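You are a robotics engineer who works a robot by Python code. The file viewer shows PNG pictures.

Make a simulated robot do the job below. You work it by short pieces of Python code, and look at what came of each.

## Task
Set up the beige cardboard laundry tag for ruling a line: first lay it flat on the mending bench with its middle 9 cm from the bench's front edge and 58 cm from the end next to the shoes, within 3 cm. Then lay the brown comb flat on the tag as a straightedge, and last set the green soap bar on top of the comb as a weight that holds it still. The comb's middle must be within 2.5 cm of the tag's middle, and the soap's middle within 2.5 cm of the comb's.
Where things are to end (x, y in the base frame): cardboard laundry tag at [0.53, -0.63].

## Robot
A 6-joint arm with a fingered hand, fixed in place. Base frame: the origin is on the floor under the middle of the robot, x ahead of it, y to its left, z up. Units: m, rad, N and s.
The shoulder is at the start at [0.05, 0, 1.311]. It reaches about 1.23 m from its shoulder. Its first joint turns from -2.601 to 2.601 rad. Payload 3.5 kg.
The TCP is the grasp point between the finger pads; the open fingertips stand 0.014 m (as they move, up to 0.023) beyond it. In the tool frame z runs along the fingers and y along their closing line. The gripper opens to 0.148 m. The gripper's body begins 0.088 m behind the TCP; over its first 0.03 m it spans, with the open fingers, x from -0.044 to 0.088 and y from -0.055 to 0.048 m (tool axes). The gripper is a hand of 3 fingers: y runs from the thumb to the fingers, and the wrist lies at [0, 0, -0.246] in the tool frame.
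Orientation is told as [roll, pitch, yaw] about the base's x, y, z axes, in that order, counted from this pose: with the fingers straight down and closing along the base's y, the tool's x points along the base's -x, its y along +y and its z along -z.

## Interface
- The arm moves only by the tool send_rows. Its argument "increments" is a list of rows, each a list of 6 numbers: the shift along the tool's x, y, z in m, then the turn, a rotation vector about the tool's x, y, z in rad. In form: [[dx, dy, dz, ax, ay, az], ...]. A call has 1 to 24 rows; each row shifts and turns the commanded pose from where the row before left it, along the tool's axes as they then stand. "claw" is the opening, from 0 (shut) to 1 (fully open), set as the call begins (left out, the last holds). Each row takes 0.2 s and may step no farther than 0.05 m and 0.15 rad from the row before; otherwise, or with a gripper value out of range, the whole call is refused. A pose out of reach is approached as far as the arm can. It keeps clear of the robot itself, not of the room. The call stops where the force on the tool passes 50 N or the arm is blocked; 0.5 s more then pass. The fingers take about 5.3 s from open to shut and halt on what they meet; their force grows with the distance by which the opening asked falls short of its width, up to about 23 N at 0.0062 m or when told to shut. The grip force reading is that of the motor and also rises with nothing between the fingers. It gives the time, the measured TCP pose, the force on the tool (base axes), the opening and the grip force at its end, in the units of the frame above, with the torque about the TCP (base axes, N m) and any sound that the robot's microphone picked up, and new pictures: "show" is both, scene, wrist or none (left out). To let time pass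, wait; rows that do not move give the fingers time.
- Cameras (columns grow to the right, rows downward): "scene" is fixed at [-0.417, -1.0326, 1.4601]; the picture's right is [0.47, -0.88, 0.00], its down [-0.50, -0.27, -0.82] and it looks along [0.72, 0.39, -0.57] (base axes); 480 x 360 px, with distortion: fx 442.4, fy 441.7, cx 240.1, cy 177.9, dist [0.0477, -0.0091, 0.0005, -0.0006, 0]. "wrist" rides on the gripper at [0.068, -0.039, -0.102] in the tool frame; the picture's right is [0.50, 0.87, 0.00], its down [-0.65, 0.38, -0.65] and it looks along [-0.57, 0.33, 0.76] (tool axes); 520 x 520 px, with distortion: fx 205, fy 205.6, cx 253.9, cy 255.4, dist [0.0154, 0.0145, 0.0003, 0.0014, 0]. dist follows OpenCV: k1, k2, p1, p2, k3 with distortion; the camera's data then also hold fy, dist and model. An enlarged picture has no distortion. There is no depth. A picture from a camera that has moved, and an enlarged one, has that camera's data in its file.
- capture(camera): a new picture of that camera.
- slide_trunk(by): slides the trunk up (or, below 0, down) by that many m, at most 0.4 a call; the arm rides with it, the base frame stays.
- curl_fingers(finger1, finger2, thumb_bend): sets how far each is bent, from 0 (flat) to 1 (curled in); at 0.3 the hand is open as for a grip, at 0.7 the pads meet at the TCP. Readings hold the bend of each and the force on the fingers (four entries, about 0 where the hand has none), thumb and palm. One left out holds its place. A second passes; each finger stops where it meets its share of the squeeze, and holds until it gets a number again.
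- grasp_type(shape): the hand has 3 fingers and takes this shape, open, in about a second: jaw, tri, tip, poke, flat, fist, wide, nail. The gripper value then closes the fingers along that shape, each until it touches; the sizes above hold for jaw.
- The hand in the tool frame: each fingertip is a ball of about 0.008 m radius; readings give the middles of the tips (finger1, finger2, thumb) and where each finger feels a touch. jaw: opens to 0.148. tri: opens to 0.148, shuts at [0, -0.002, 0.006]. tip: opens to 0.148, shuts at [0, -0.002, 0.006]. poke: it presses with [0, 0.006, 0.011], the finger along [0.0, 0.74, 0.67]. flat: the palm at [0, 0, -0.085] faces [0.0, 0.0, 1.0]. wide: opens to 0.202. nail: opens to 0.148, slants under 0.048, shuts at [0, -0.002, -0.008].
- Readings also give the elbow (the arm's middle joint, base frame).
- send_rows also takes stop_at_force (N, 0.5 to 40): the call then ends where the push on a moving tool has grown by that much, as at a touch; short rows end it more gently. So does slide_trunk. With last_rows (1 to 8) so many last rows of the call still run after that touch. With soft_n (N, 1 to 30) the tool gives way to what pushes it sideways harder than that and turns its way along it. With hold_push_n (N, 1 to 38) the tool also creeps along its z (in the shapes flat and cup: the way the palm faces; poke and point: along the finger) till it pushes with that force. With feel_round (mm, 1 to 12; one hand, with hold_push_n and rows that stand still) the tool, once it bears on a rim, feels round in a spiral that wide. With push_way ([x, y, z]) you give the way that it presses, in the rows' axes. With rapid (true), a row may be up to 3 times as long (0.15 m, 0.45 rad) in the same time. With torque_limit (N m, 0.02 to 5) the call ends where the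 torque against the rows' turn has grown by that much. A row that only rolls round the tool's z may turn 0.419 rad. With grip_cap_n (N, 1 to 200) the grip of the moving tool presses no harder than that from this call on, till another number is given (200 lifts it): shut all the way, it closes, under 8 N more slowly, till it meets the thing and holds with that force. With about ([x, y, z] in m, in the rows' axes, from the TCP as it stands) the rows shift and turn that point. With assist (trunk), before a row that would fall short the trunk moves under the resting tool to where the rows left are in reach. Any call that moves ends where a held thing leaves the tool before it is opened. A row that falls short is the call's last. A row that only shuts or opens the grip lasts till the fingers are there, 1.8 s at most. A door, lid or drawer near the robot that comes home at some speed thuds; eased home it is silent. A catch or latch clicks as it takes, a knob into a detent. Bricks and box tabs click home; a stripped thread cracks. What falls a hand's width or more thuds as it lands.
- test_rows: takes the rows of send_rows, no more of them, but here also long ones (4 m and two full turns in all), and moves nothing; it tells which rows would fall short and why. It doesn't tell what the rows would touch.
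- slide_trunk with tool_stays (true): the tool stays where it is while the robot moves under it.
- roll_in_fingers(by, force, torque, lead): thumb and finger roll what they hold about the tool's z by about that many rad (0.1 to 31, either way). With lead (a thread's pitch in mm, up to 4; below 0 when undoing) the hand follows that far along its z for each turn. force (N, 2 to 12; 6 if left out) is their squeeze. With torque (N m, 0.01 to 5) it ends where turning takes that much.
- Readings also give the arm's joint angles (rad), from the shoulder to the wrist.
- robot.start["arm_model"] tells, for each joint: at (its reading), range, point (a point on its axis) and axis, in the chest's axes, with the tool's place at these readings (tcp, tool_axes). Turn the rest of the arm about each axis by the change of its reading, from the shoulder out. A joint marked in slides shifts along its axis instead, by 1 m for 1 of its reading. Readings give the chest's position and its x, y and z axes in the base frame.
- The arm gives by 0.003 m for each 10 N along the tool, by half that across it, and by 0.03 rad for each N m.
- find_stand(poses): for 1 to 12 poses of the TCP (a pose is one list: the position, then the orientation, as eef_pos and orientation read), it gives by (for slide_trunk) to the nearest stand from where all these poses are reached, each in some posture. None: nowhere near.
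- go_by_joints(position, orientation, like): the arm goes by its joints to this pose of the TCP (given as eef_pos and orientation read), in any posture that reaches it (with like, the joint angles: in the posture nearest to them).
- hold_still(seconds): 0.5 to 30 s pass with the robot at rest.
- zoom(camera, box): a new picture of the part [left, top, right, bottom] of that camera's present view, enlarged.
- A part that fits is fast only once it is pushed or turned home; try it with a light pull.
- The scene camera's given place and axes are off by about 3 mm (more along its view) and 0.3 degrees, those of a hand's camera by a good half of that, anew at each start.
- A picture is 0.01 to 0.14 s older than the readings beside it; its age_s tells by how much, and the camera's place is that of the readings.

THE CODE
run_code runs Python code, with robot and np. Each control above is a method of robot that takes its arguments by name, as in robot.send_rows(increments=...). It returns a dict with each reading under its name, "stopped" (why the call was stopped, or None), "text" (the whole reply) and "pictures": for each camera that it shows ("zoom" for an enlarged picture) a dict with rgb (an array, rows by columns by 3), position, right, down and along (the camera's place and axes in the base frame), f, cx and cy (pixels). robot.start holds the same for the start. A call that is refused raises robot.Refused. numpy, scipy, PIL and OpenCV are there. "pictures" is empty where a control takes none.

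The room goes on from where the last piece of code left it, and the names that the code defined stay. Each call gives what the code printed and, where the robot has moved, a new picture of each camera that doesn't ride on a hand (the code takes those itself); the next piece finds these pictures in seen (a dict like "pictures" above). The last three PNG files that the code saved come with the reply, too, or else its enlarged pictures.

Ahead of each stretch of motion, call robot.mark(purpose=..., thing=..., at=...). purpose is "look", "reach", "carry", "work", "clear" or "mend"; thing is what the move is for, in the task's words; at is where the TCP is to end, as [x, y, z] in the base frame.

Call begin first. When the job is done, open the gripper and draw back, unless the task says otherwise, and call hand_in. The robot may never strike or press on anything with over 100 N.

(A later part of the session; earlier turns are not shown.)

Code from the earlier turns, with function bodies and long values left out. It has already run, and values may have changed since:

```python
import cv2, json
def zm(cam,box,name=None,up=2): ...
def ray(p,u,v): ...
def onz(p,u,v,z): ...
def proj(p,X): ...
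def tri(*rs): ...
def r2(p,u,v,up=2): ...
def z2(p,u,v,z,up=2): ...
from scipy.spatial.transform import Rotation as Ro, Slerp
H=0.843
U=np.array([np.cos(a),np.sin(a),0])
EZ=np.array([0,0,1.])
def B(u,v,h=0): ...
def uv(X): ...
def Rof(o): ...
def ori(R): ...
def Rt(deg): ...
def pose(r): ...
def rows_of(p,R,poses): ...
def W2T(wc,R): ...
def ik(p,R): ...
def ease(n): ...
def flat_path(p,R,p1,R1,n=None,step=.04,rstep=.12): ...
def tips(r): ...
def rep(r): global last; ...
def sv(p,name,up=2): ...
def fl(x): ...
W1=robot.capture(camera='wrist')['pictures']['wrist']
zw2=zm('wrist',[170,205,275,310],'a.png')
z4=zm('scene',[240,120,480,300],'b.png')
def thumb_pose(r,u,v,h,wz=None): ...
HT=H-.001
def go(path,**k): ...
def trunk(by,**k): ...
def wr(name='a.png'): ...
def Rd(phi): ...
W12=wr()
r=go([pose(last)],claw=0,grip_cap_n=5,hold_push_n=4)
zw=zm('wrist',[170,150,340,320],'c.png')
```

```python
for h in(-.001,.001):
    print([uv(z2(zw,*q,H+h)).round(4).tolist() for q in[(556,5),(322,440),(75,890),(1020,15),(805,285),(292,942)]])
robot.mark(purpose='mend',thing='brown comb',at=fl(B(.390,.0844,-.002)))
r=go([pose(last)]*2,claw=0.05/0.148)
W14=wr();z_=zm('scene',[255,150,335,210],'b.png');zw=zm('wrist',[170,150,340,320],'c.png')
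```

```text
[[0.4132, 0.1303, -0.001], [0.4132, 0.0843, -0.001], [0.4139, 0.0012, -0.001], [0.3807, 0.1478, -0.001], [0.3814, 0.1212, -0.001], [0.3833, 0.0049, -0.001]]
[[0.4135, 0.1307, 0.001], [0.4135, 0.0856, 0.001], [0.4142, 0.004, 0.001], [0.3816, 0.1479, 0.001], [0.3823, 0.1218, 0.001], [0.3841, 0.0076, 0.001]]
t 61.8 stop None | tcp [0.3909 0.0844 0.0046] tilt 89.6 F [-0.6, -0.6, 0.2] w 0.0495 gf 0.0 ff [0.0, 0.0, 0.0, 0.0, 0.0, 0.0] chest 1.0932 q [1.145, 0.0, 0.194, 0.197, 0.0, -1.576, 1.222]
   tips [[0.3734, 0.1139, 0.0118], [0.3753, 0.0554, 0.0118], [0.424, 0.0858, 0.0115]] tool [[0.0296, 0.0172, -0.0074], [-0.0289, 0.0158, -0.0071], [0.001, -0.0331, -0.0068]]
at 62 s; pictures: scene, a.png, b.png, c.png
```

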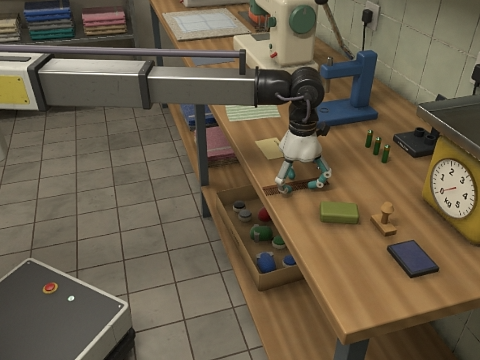

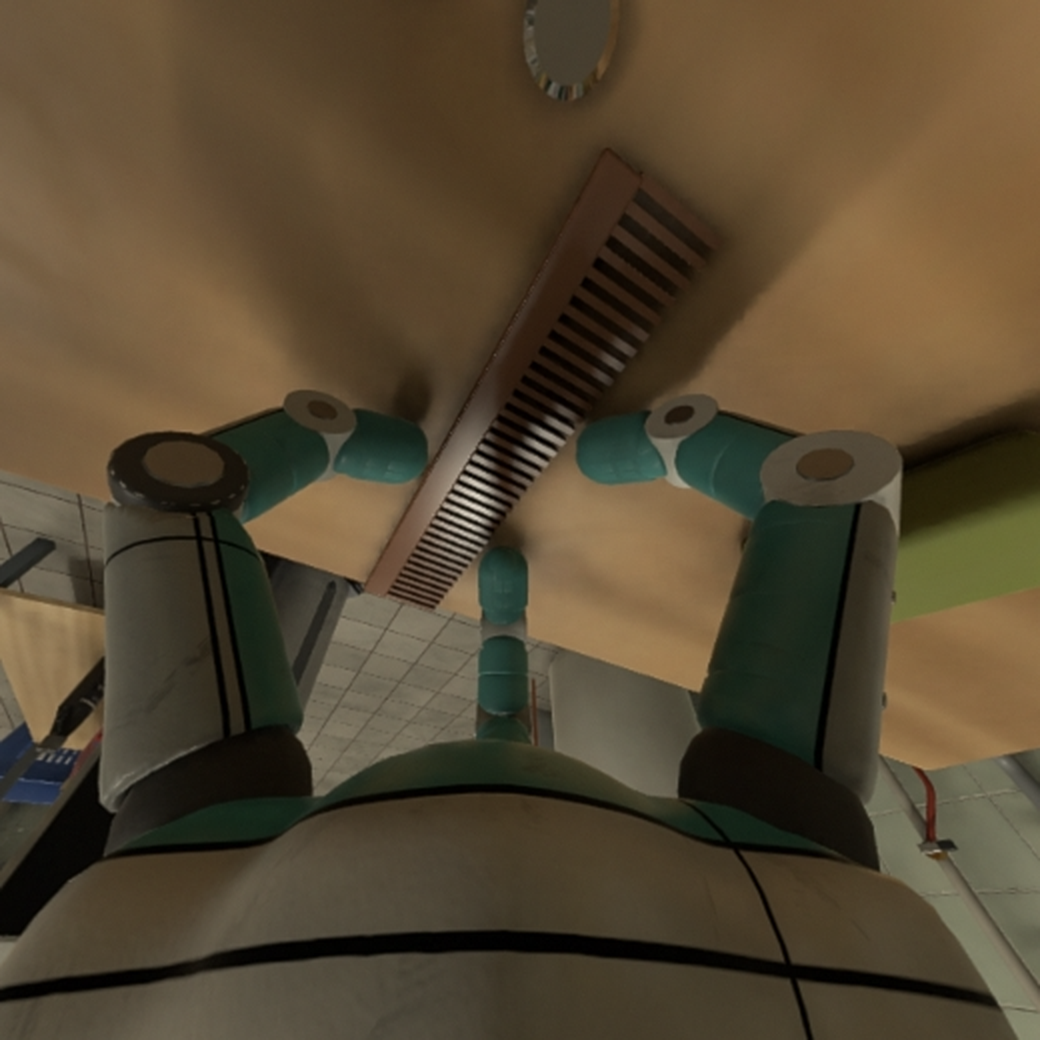

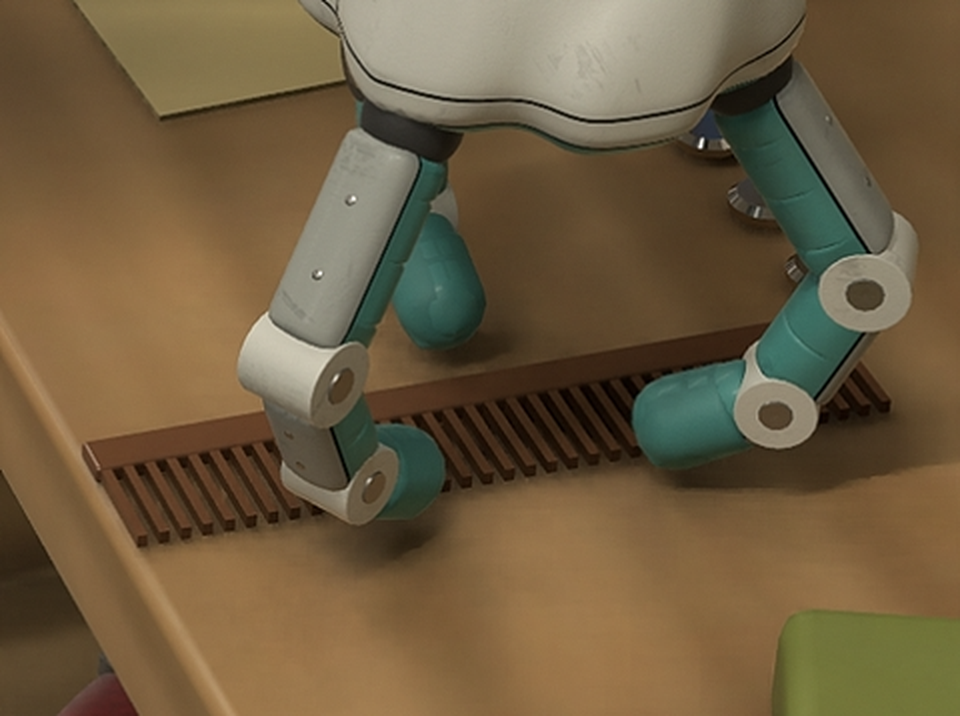

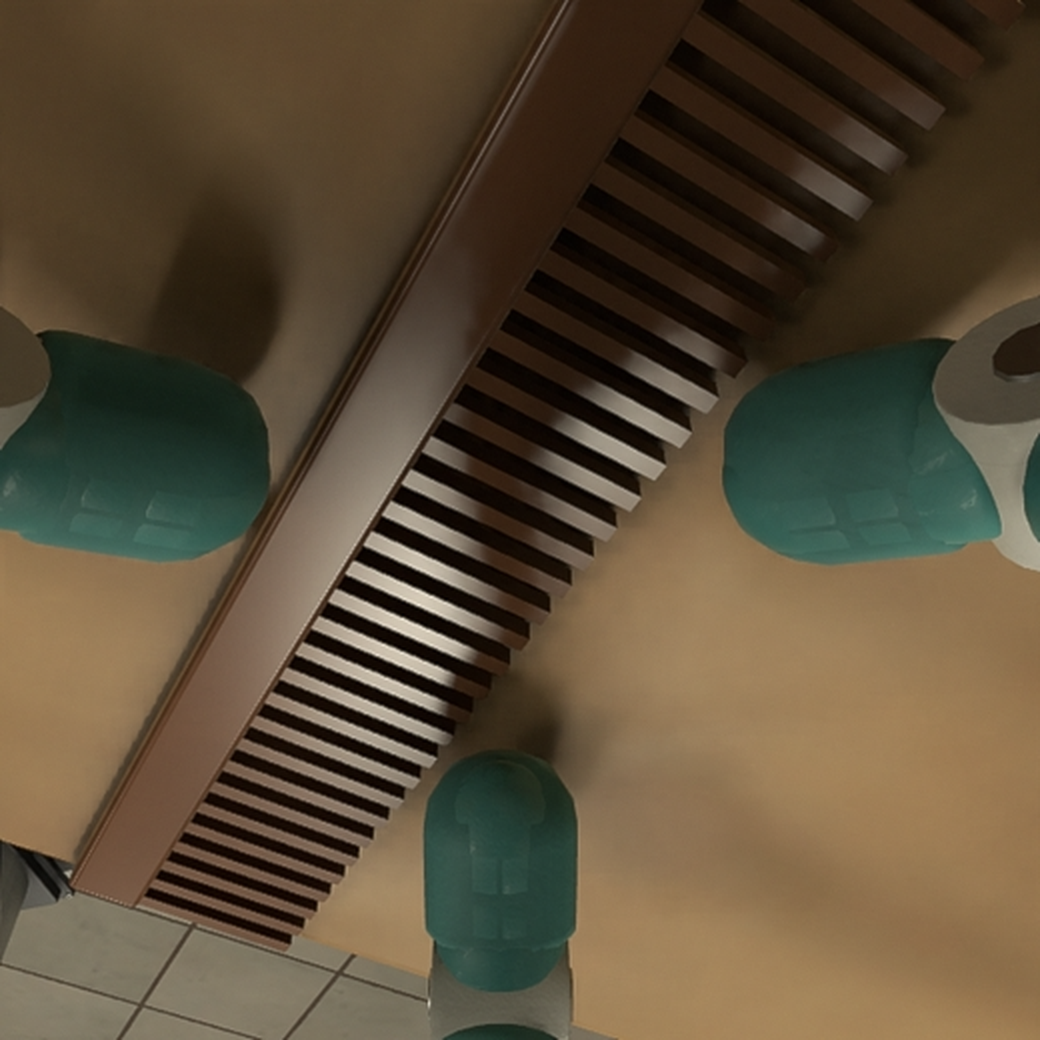

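```python
p,R=pose(last)
go([(p-U*.0017,R)])
trunk(-.010,stop_at_force=3)
zm('wrist',[170,150,340,320],'a.png')
if tips(last)[:,2].max()<.0085:
    r=go([pose(last)],claw=0,grip_cap_n=5)
z_=zm('scene',[255,150,335,210],'b.png');zw=zm('wrist',[170,150,340,320],'c.png')
```

```text
t 62.2 stop None | tcp [0.3899 0.0836 0.0052] tilt 89.6 F [1.0, -0.5, 0.0] w 0.0495 gf 0.2 ff [0.0, 0.1, 0.1, 0.0, 0.0, 0.0] chest 1.0932 q [1.147, 0.0, 0.194, 0.197, 0.0, -1.576, 1.22]
   tips [[0.3724, 0.1131, 0.0124], [0.3743, 0.0546, 0.0124], [0.423, 0.0849, 0.0121]] tool [[0.0296, 0.0172, -0.0074], [-0.0289, 0.0158, -0.0071], [0.001, -0.0331, -0.0068]]
t 63.5 stop the force on the tool changed by as much as was asked; the commanded pose is now the measured one | tcp [ 0.388   0.0834 -0.0015] tilt 89.6 F [0.1, 0.1, 0.4] w 0.0496 gf 0.0 ff [0.1, 0.0, 0.0, 0.0, 0.1, 0.0] chest 1.088 q [1.147, 0.0, 0.194, 0.197, 0.0, -1.576, 1.22]
   tips [[0.3705, 0.1129, 0.0057], [0.3712, 0.0558, 0.006], [0.4211, 0.0847, 0.0054]] tool [[0.0296, 0.0172, -0.0074], [-0.0275, 0.017, -0.0074], [0.001, -0.0331, -0.0068]]
t 66.9 stop None | tcp [ 0.3882  0.0832 -0.0013] tilt 89.5 F [-0.3, 0.2, 4.5] w 0.032 gf 4.6 ff [0.0, 6.9, 0.0, 0.0, 9.0, 0.1] chest 1.0881 q [1.148, 0.0, 0.194, 0.197, 0.005, -1.58, 1.218]
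   tips [[0.3784, 0.1003, 0.0083], [0.3789, 0.0769, 0.0058], [0.4222, 0.0825, 0.0075]] tool [[0.0172, 0.0096, -0.0098], [-0.0062, 0.0093, -0.0071], [-0.001, -0.0341, -0.0086]]
    ['touch: [-, [-0.0038, 0.0032, 0.0001], [0.0006, -0.0288, -0.0006]]']
at 67 s; pictures: scene, a.png, b.png, c.png
```

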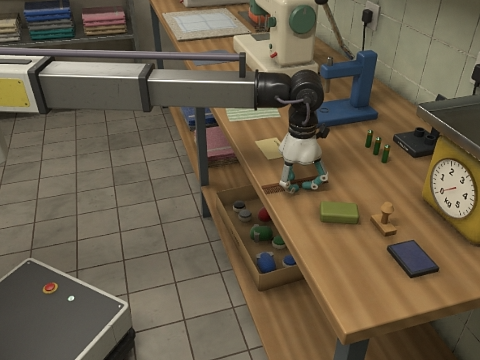

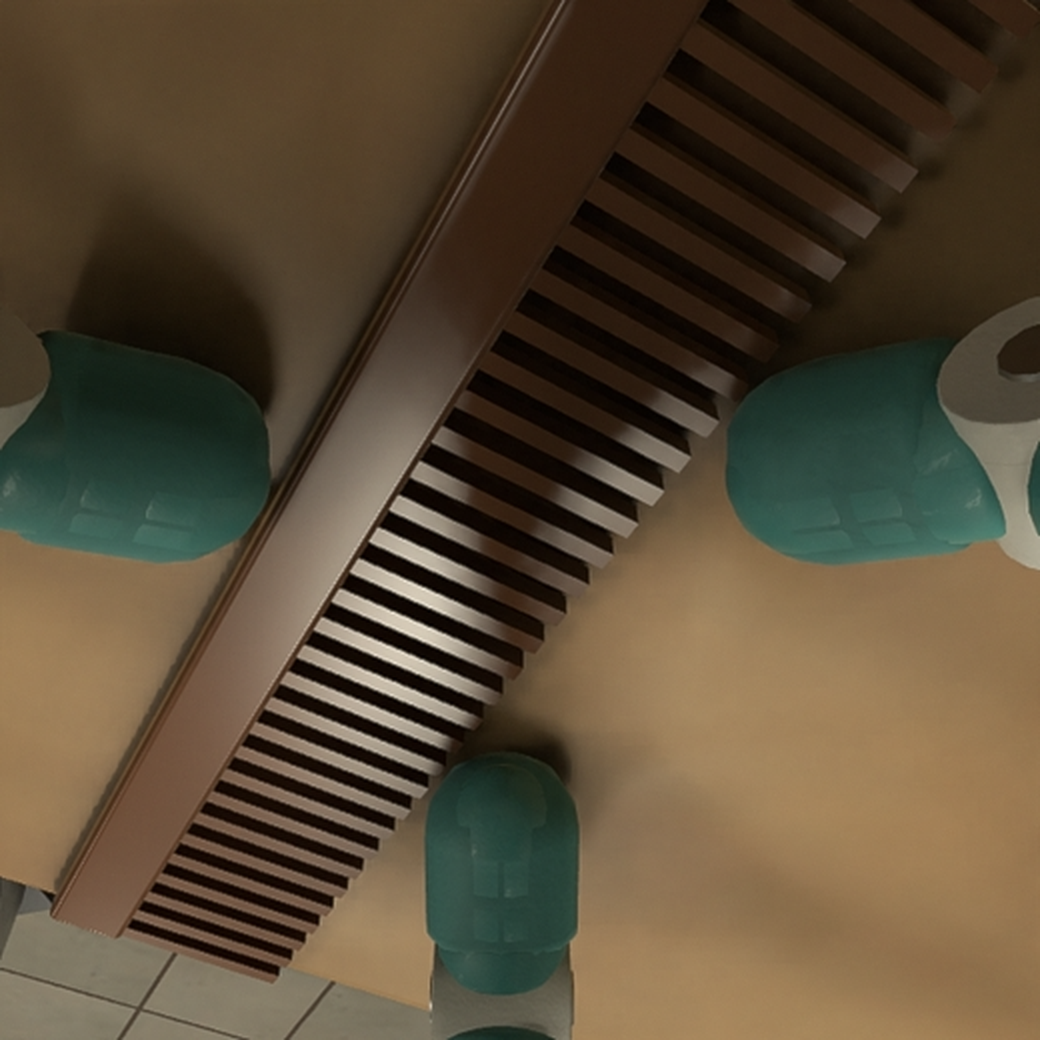

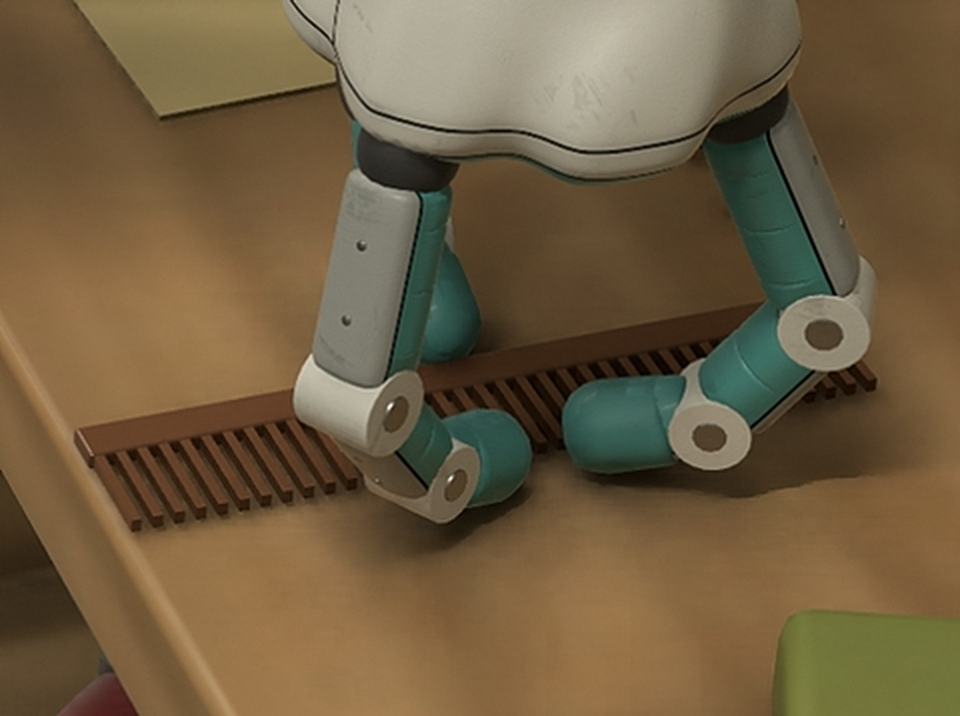

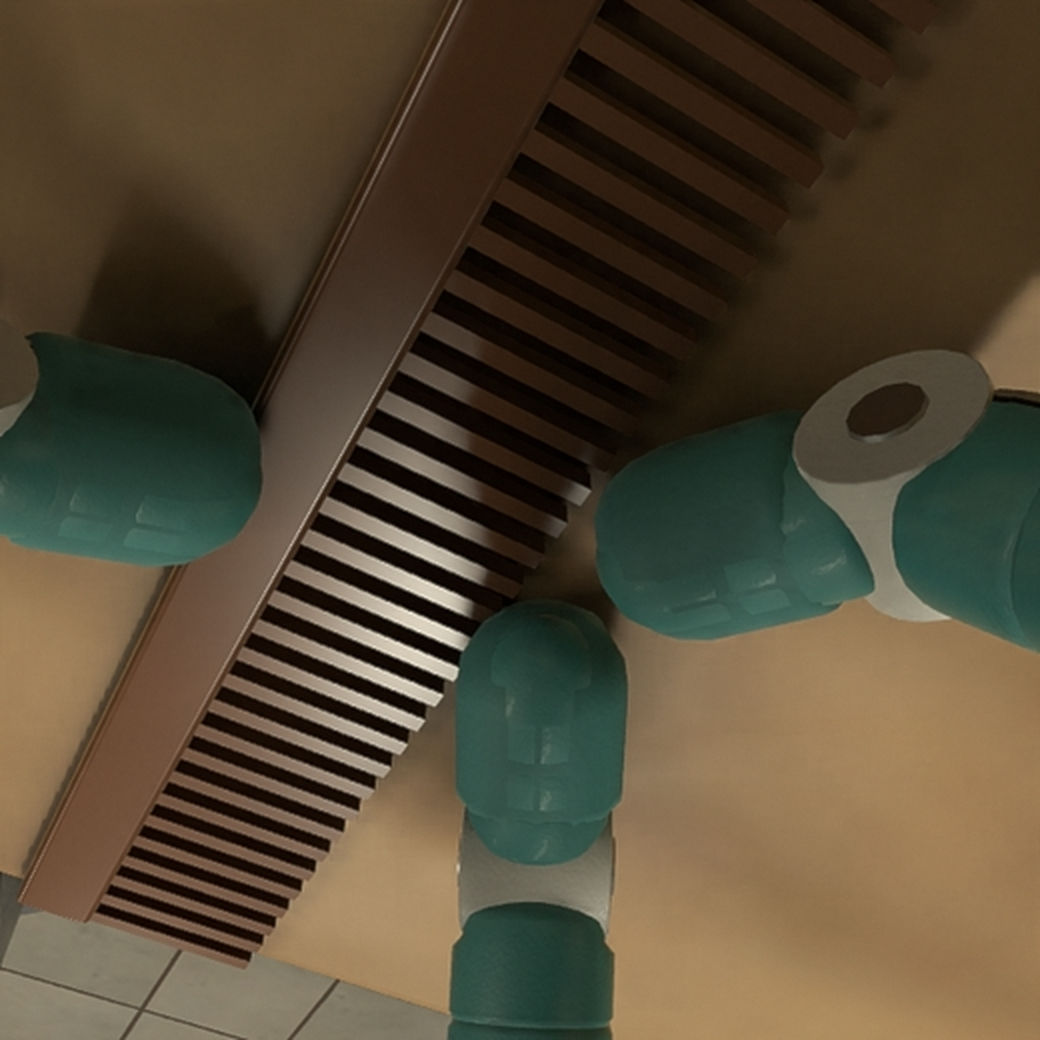

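```python
robot.mark(purpose='carry',thing='brown comb',at=fl(B(.577,.08,0)))
trunk(.008)
z_=zm('scene',[255,150,335,210],'b.png');zw=zm('wrist',[170,150,340,320],'c.png');W15=wr()
```

```text
t 67.6 stop None | tcp [0.3903 0.084  0.0071] tilt 89.7 F [-0.6, 0.2, -0.4] w 0.0326 gf 4.6 ff [0.0, 5.4, 0.0, 0.0, 5.6, 0.0] chest 1.0963 q [1.147, 0.0, 0.194, 0.197, 0.002, -1.578, 1.22]
   tips [[0.3805, 0.1012, 0.0168], [0.3823, 0.0783, 0.0145], [0.4251, 0.0843, 0.0143]] tool [[0.0172, 0.0096, -0.0098], [-0.0057, 0.0081, -0.0074], [-0.0001, -0.0348, -0.0071]]
    ['touch: [-, [-0.0035, 0.0023, -0.0005], [0.004, -0.0293, 0.0007]]']
at 68 s; pictures: scene, b.png, c.png, a.png
```

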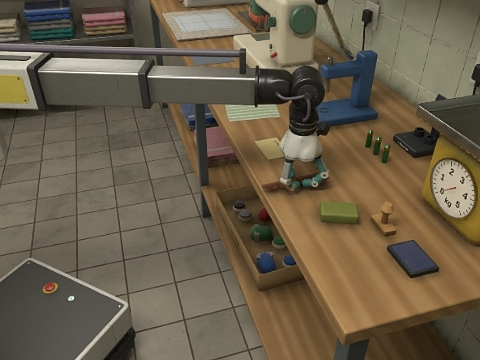

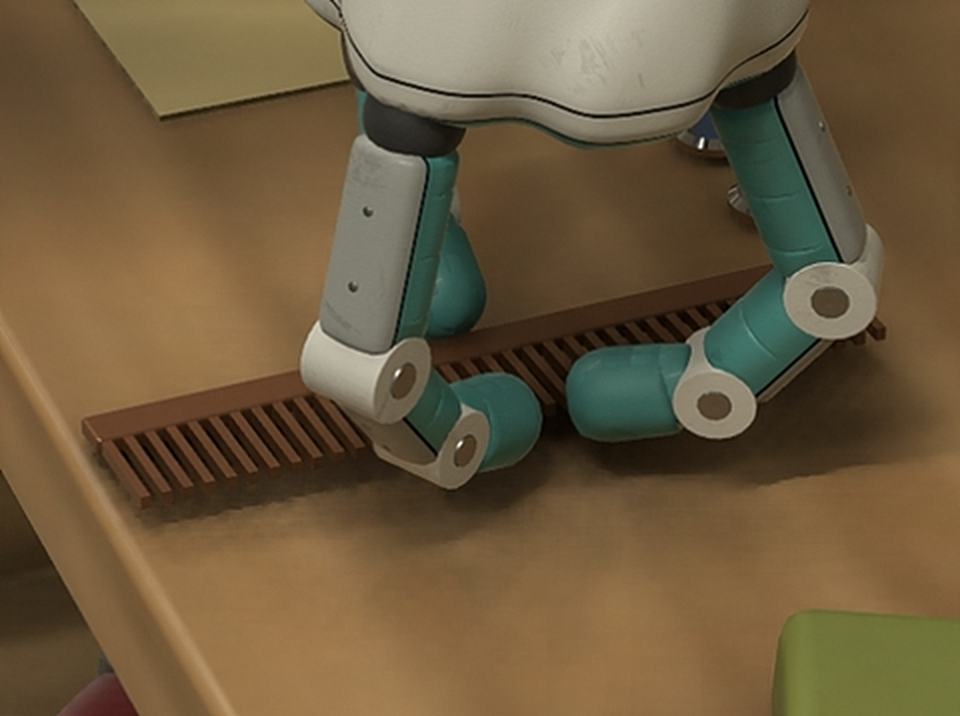

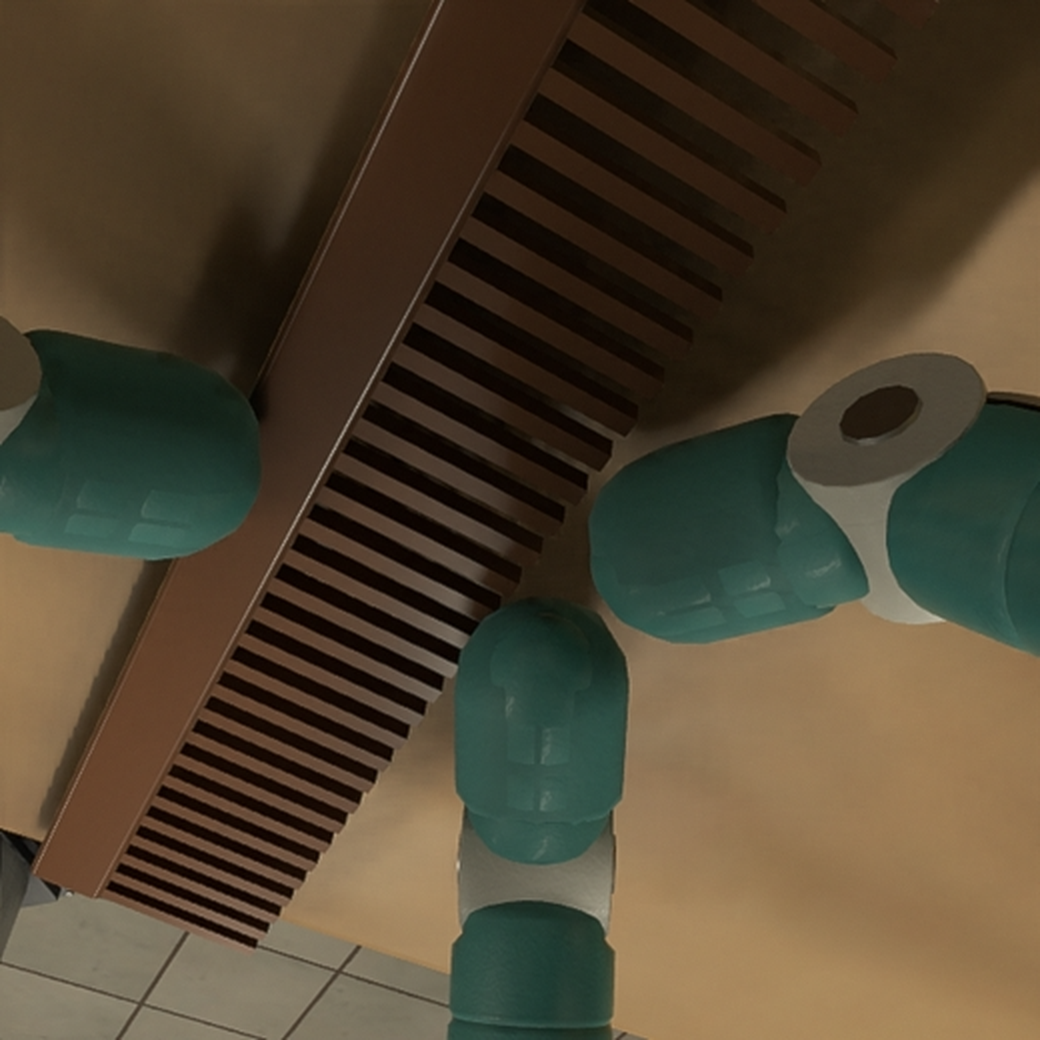

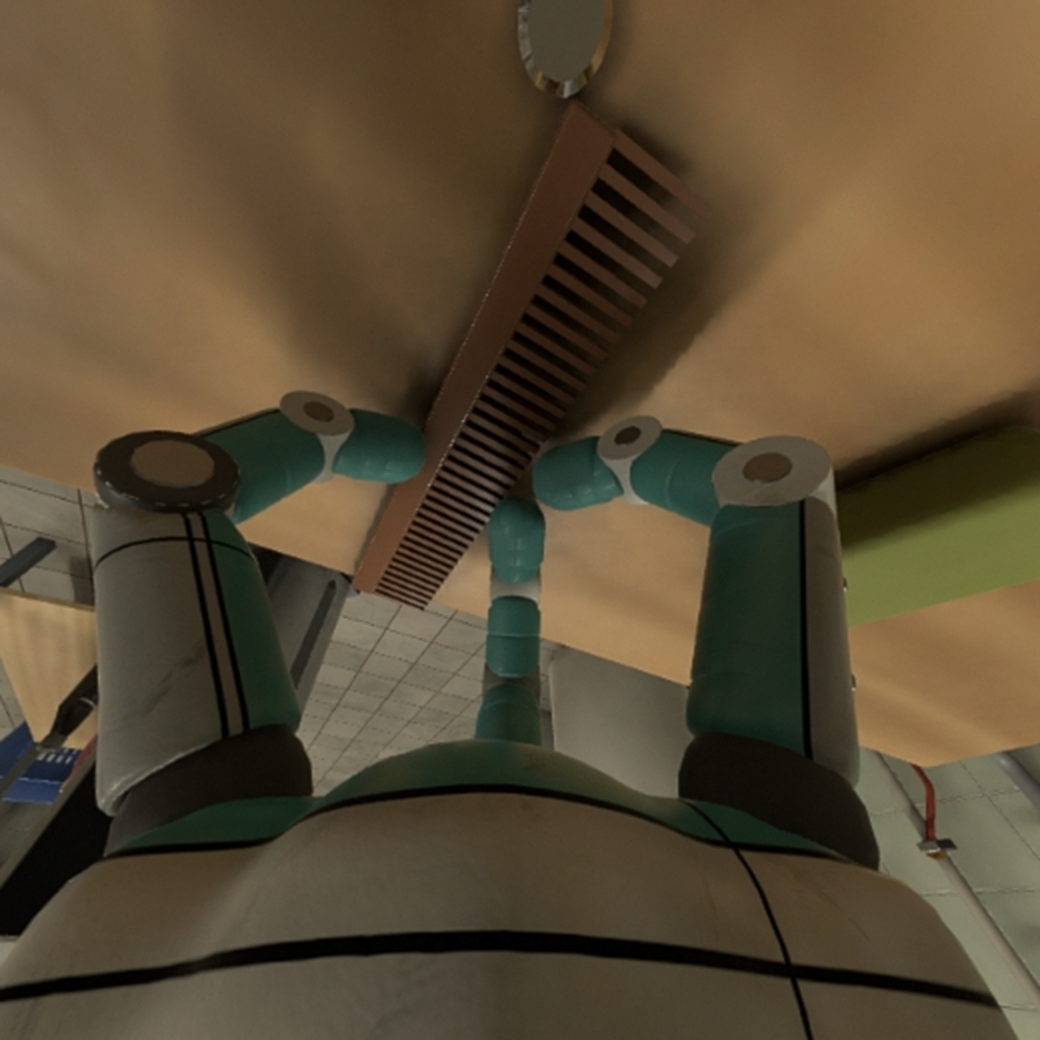

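```python
trunk(.015)
z_=zm('scene',[255,150,335,210],'b.png');zw=zm('wrist',[170,150,340,320],'c.png');W15=wr()
```

```text
t 68.4 stop None | tcp [0.3897 0.0851 0.0221] tilt 89.7 F [-0.5, -0.3, -0.1] w 0.0326 gf 5.2 ff [0.0, 5.4, 0.0, 0.0, 5.6, 0.0] chest 1.111 q [1.147, 0.0, 0.195, 0.197, 0.0, -1.576, 1.22]
   tips [[0.3799, 0.1022, 0.0318], [0.3816, 0.0793, 0.0295], [0.4245, 0.0854, 0.0293]] tool [[0.0172, 0.0096, -0.0098], [-0.0057, 0.0081, -0.0074], [-0.0001, -0.0348, -0.0071]]
    ['touch: [-, [-0.0029, 0.0022, 0.0003], [0.0038, -0.0309, 0.0011]]']
at 68 s; pictures: scene, b.png, c.png, a.png
```

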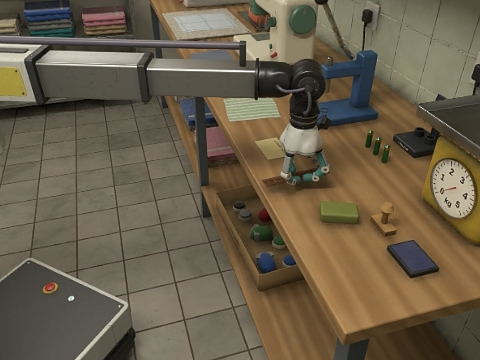

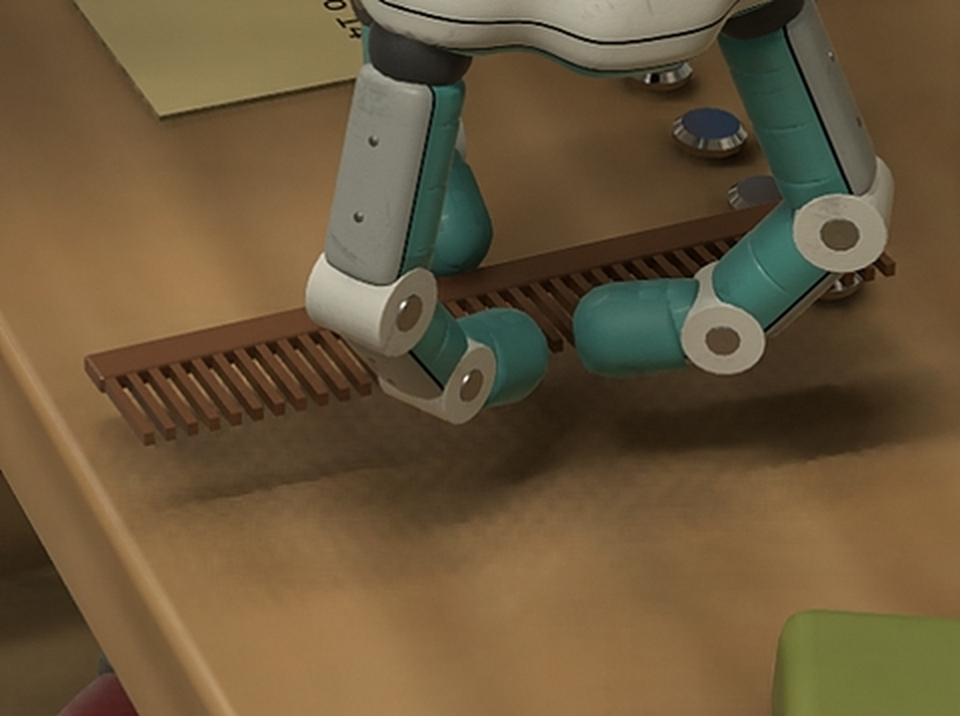

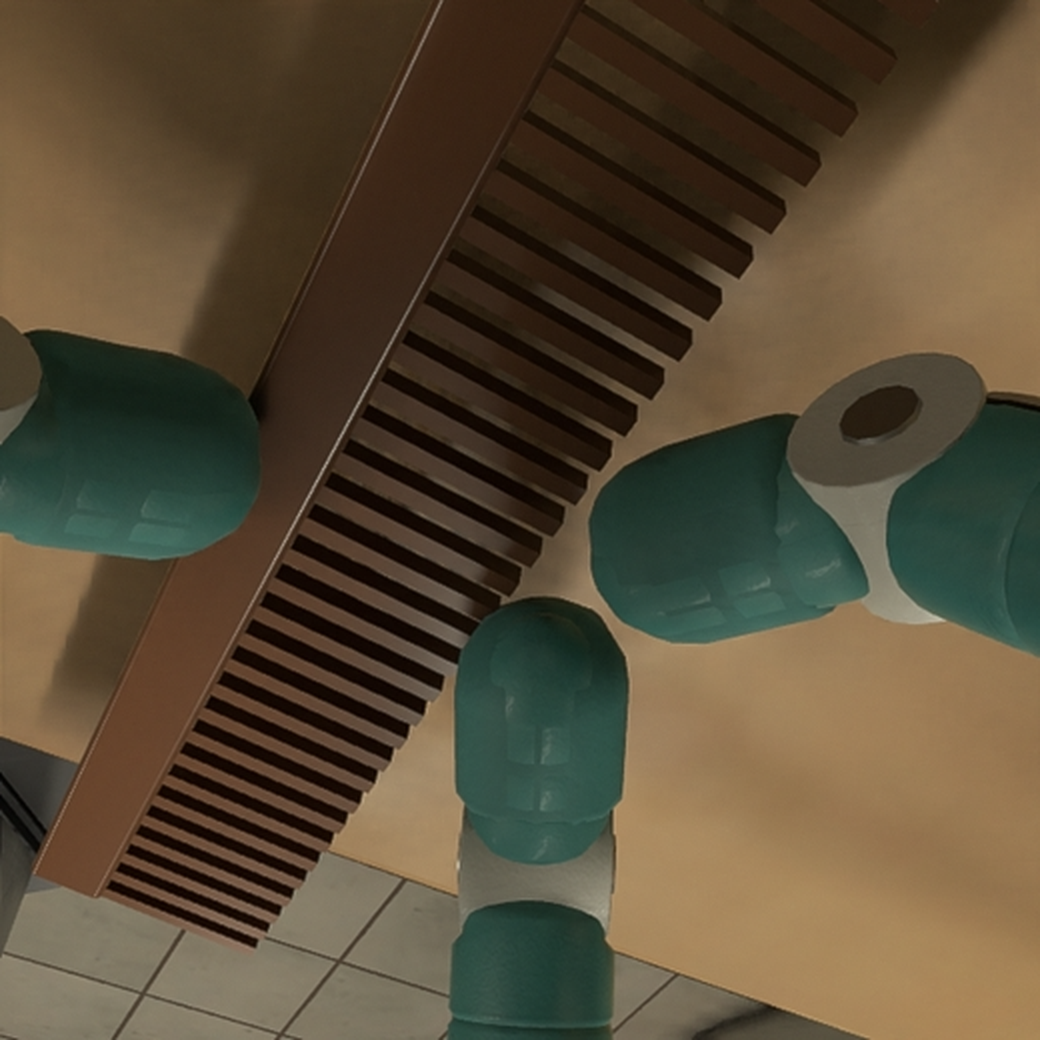

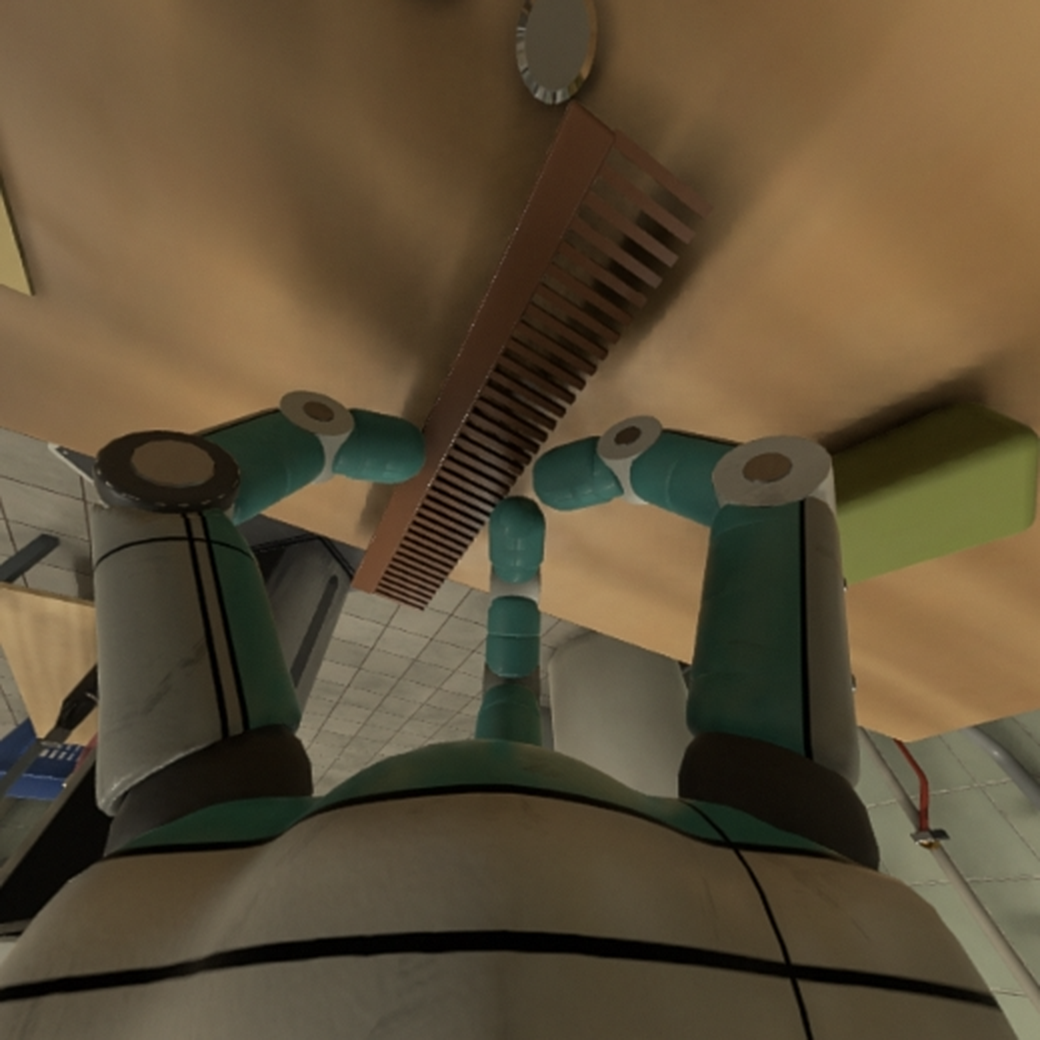

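```python
CT=np.array([-.003,-.0135,0])
Rp=Rd(-42.8);Pp=B(.5765,.0925,0)-Rp@CT
path=flat_path(*pose(last),Pp,Rp,n=22)
t=robot.test_rows(increments=rows_of(*pose(last),path));print(t['text'],ik(*path[-1]))
if 'every row' in t['text']:
    go(path)
z_=zm('scene',[235,115,315,175],'b.png');W16=wr()
```

```text
every row is in reach
fingertips at the last pose, as now bent (base frame): [[0.498, -0.629, 0.875], [0.515, -0.613, 0.873], [0.542, -0.646, 0.872]] [ 0.9265  0.7786  0.     -1.5708  2.9621  1.1108]
t 73.2 stop None | tcp [0.5718 0.0784 0.0218] tilt 89.7 F [-0.5, 0.3, 0.6] w 0.0326 gf 5.3 ff [0.1, 5.5, 0.1, 0.1, 5.6, 0.1] chest 1.1105 q [0.929, 0.0, 0.169, 0.171, -0.002, -1.576, 2.962]
   tips [[0.5543, 0.0695, 0.0317], [0.5767, 0.0705, 0.03], [0.5732, 0.1132, 0.0287]] tool [[0.0172, 0.0096, -0.0098], [-0.0051, 0.0078, -0.0082], [-0.0001, -0.0348, -0.0071]]
    ['touch: [-, [-0.0027, 0.0013, 0.0004], [0.0037, -0.0295, 0.0008]]']
at 73 s; pictures: scene, b.png, a.png
```

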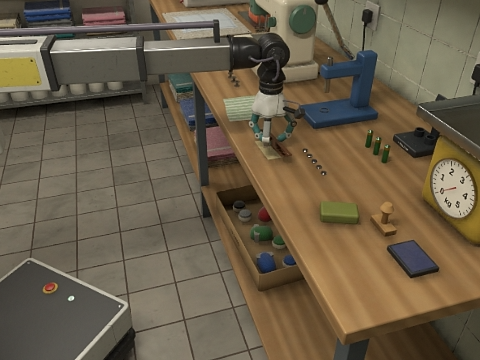

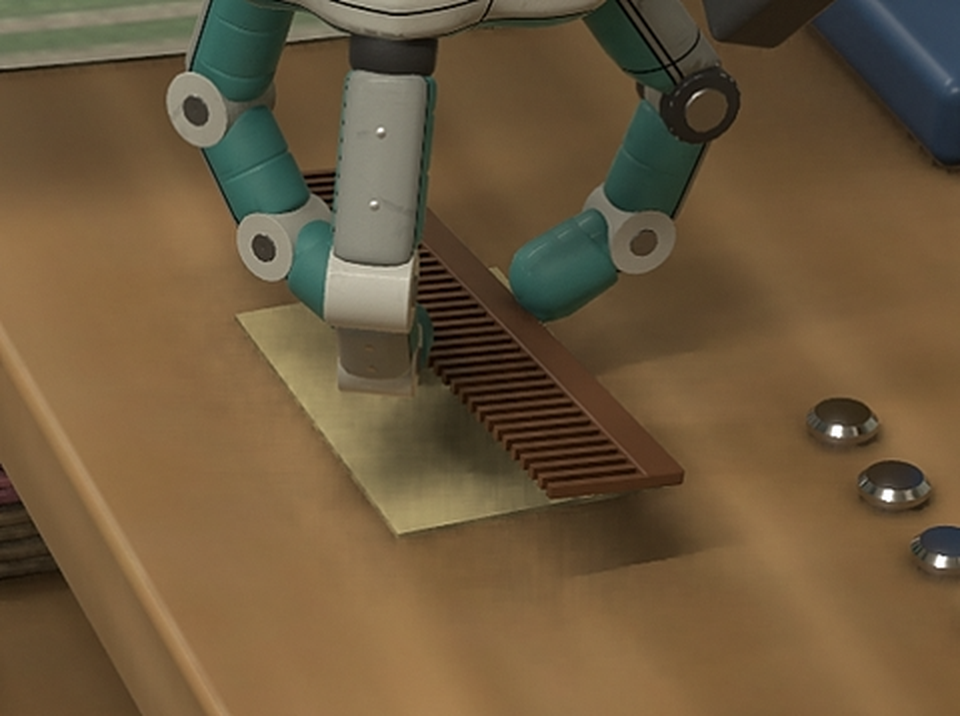

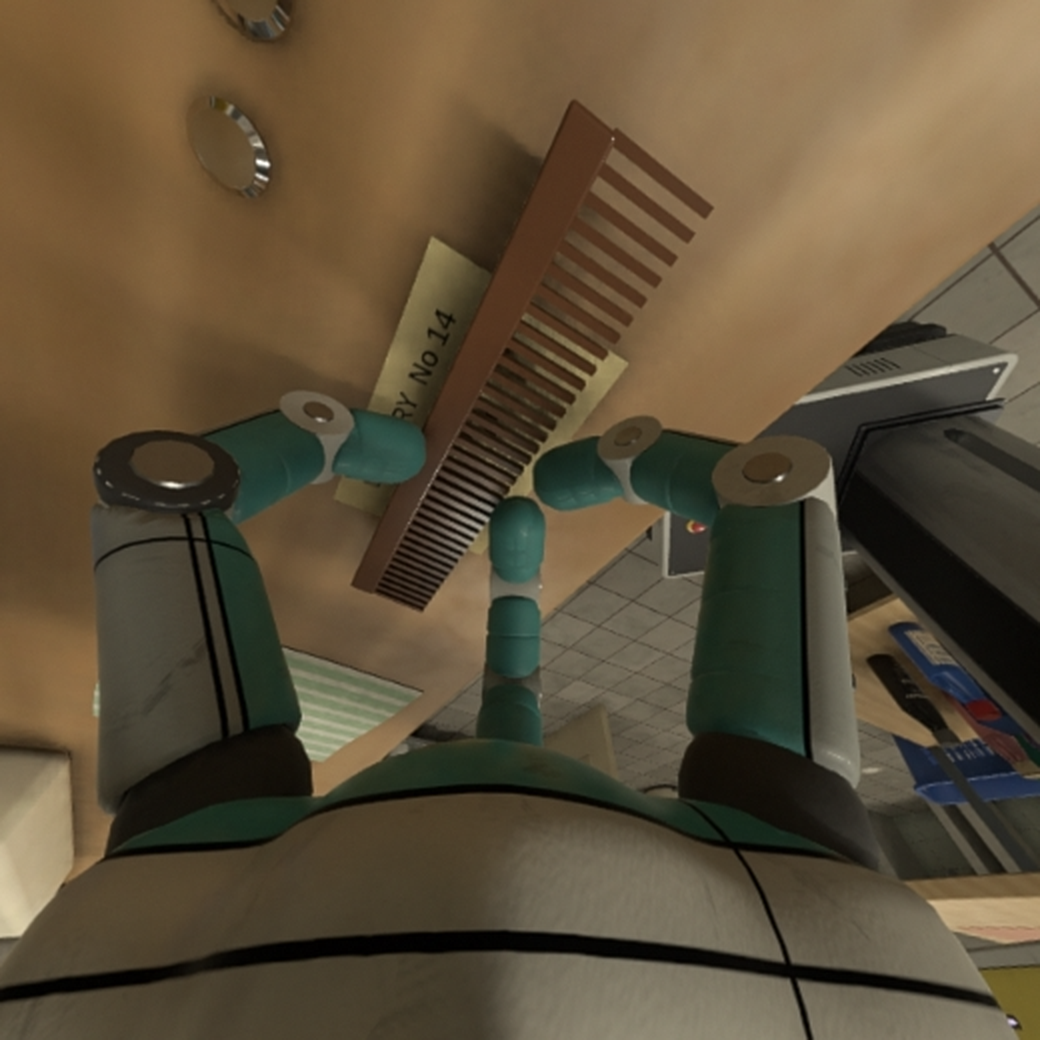

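```python
Tw=np.array([z2(W16,*q,H-.002) for q in[(432,236),(628,363),(334,498)]]);print(uv(Tw),uv((Tw[1]+Tw[2])/2))
trunk(-.0205,stop_at_force=2.5)
z_=zm('scene',[235,115,315,175],'b.png');W17=wr()
```

```text
[[ 0.5294  0.1281 -0.002 ]
 [ 0.5268  0.0629 -0.002 ]
 [ 0.6279  0.1239 -0.002 ]] [ 0.5773  0.0934 -0.002 ]
t 75.2 stop the force on the tool changed by as much as was asked; the commanded pose is now the measured one | tcp [0.5718 0.0787 0.0015] tilt 89.9 F [0.2, 0.1, 4.4] w 0.0324 gf 5.5 ff [0.0, 6.8, 0.0, 0.1, 8.4, 0.0] chest 1.0907 q [0.929, 0.0, 0.169, 0.171, -0.002, -1.573, 2.96]
   tips [[0.5543, 0.0698, 0.0113], [0.5766, 0.0707, 0.0097], [0.5733, 0.1135, 0.0085]] tool [[0.0172, 0.0096, -0.0098], [-0.0051, 0.0078, -0.0082], [-0.0001, -0.0348, -0.0071]]
    ['touch: [-, [-0.0025, 0.0018, -0.0004], [0.0024, -0.0297, 0.0012]]']
at 75 s; pictures: scene, b.png, a.png
```

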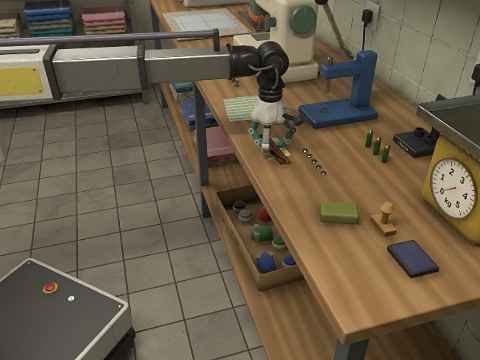

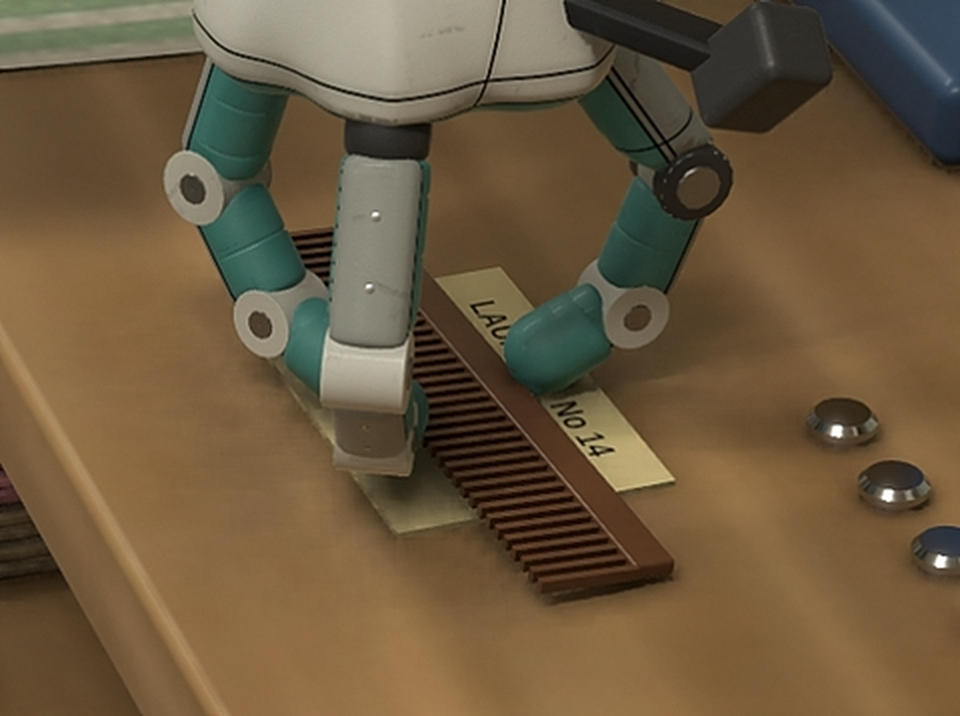

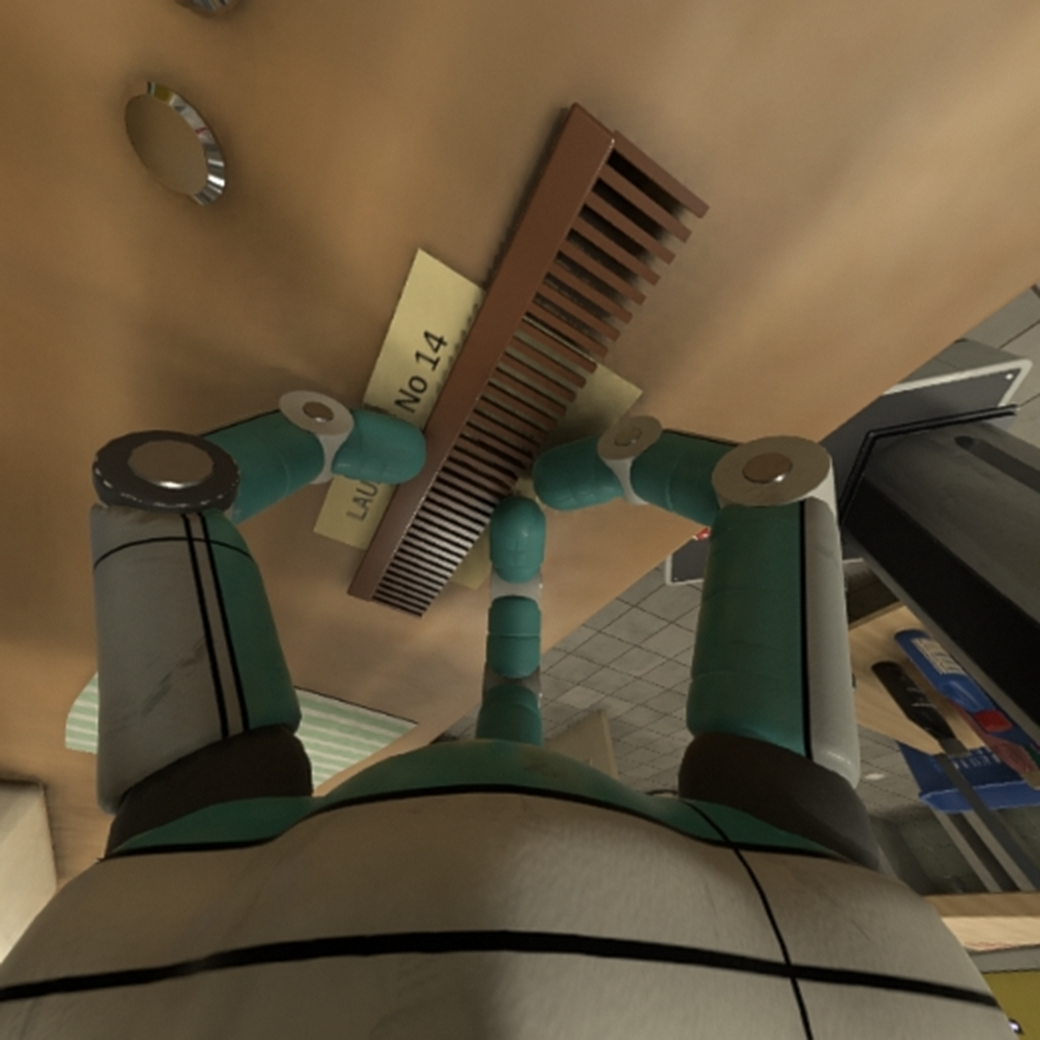

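```python
robot.mark(purpose='clear',thing='brown comb',at=fl(pose(last)[0]+EZ*.07))
go([pose(last)],claw=.0515/.148)
if max(last['finger forces'])<2.5: trunk(.07)
z_=zm('scene',[235,115,315,175],'b.png');W18=wr()
zs=zm('scene',[305,185,385,245])
def soapmask(p):
    h=cv2.cvtColor(p['rgb'],cv2.COLOR_RGB2HSV)
    m=((h[...,0]>=27)&(h[...,0]<50)&(h[...,1]>90)&(h[...,2]>25)).astype(np.uint8)
    m=cv2.morphologyEx(m,cv2.MORPH_OPEN,np.ones((3,3)))
    c=max(cv2.findContours(m,cv2.RETR_EXTERNAL,cv2.CHAIN_APPROX_NONE)[0],key=cv2.contourArea)[:,0]
    return c.astype(float)
from scipy.optimize import least_squares
AN=np.linspace(0,2*np.pi,72,endpoint=False);DD=np.stack([np.cos(AN),np.sin(AN)],1)
SP=Ro.random(300,random_state=0).apply([0,0,1])
def projn(p,X):
    q=X-p['position'];z=q@p['along'];return np.stack([p['f']*(q@p['right'])/z+p['cx'],p.get('fy',p['f'])*(q@p['down'])/z+p['cy']],1)
def soappts(u,v,ang,l,w,t,h0,rr=.005):
    e=np.array([np.cos(ang),np.sin(ang),0]);n=np.cross(EZ,e)
    c=np.array([B(u,v,h0+t/2)+i*e*(l/2-rr)+j*n*(w/2-rr)+k*EZ*(t/2-rr) for i in(-1,1) for j in(-1,1) for k in(-1,1)])
    return (c[:,None]+SP[None]*rr).reshape(-1,3)
for pp,h0 in((zs,-.001),(zw2,-.003)):
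    sup=(soapmask(pp)@DD.T).max(0)
    f=least_squares(lambda x:(projn(pp,soappts(*x,h0))@DD.T).max(0)-sup,[.28,.14,-1.13,.08,.05,.025],x_scale=[.01,.01,.1,.01,.01,.01])
    print(f.x,np.degrees(f.x[2]),np.abs(f.fun).mean())
print('stamp base',[uv(z2(zs,*q,H+.012)) for q in[(792,368),(920,337)]], 'knob',uv(tri(r2(z4,592,345),r2(W1,407,386))[0]))
```

```text
t 76.1 stop None | tcp [0.5718 0.0786 0.0012] tilt 89.7 F [0.1, -0.1, 0.6] w 0.0504 gf 0.0 ff [0.1, 0.0, 0.0, 0.0, 0.1, 0.0] chest 1.0906 q [0.929, 0.0, 0.169, 0.171, -0.002, -1.576, 2.96]
   tips [[0.542, 0.0629, 0.007], [0.6006, 0.061, 0.007], [0.5734, 0.1124, 0.0077]] tool [[0.0291, 0.0169, -0.0057], [-0.0295, 0.0165, -0.0057], [-0.0003, -0.0338, -0.0067]]
t 77.3 stop None | tcp [0.5716 0.0795 0.0729] tilt 89.6 F [0.0, 0.6, -0.1] w 0.0509 gf 0.0 ff [0.0, 0.0, 0.0, 0.0, 0.0, 0.0] chest 1.1621 q [0.929, 0.0, 0.169, 0.171, -0.002, -1.576, 2.96]
   tips [[0.5418, 0.0638, 0.0788], [0.6004, 0.062, 0.0786], [0.5732, 0.1134, 0.0794]] tool [[0.0291, 0.0169, -0.0057], [-0.0295, 0.0165, -0.0057], [-0.0003, -0.0338, -0.0067]]
[ 0.2684  0.1255 -1.1924  0.0779  0.042   0.0273] -68.31794581953775 0.39708137943093846
[ 0.2651  0.1282 -1.1968  0.0772  0.0417  0.0287] -68.56940325806261 0.4167986470752781
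stamp base [array([0.2382, 0.1863, 0.012 ]), array([0.2392, 0.2129, 0.012 ])] knob [0.1991 0.1898 0.0667]
at 77 s; pictures: scene, b.png, a.png
```

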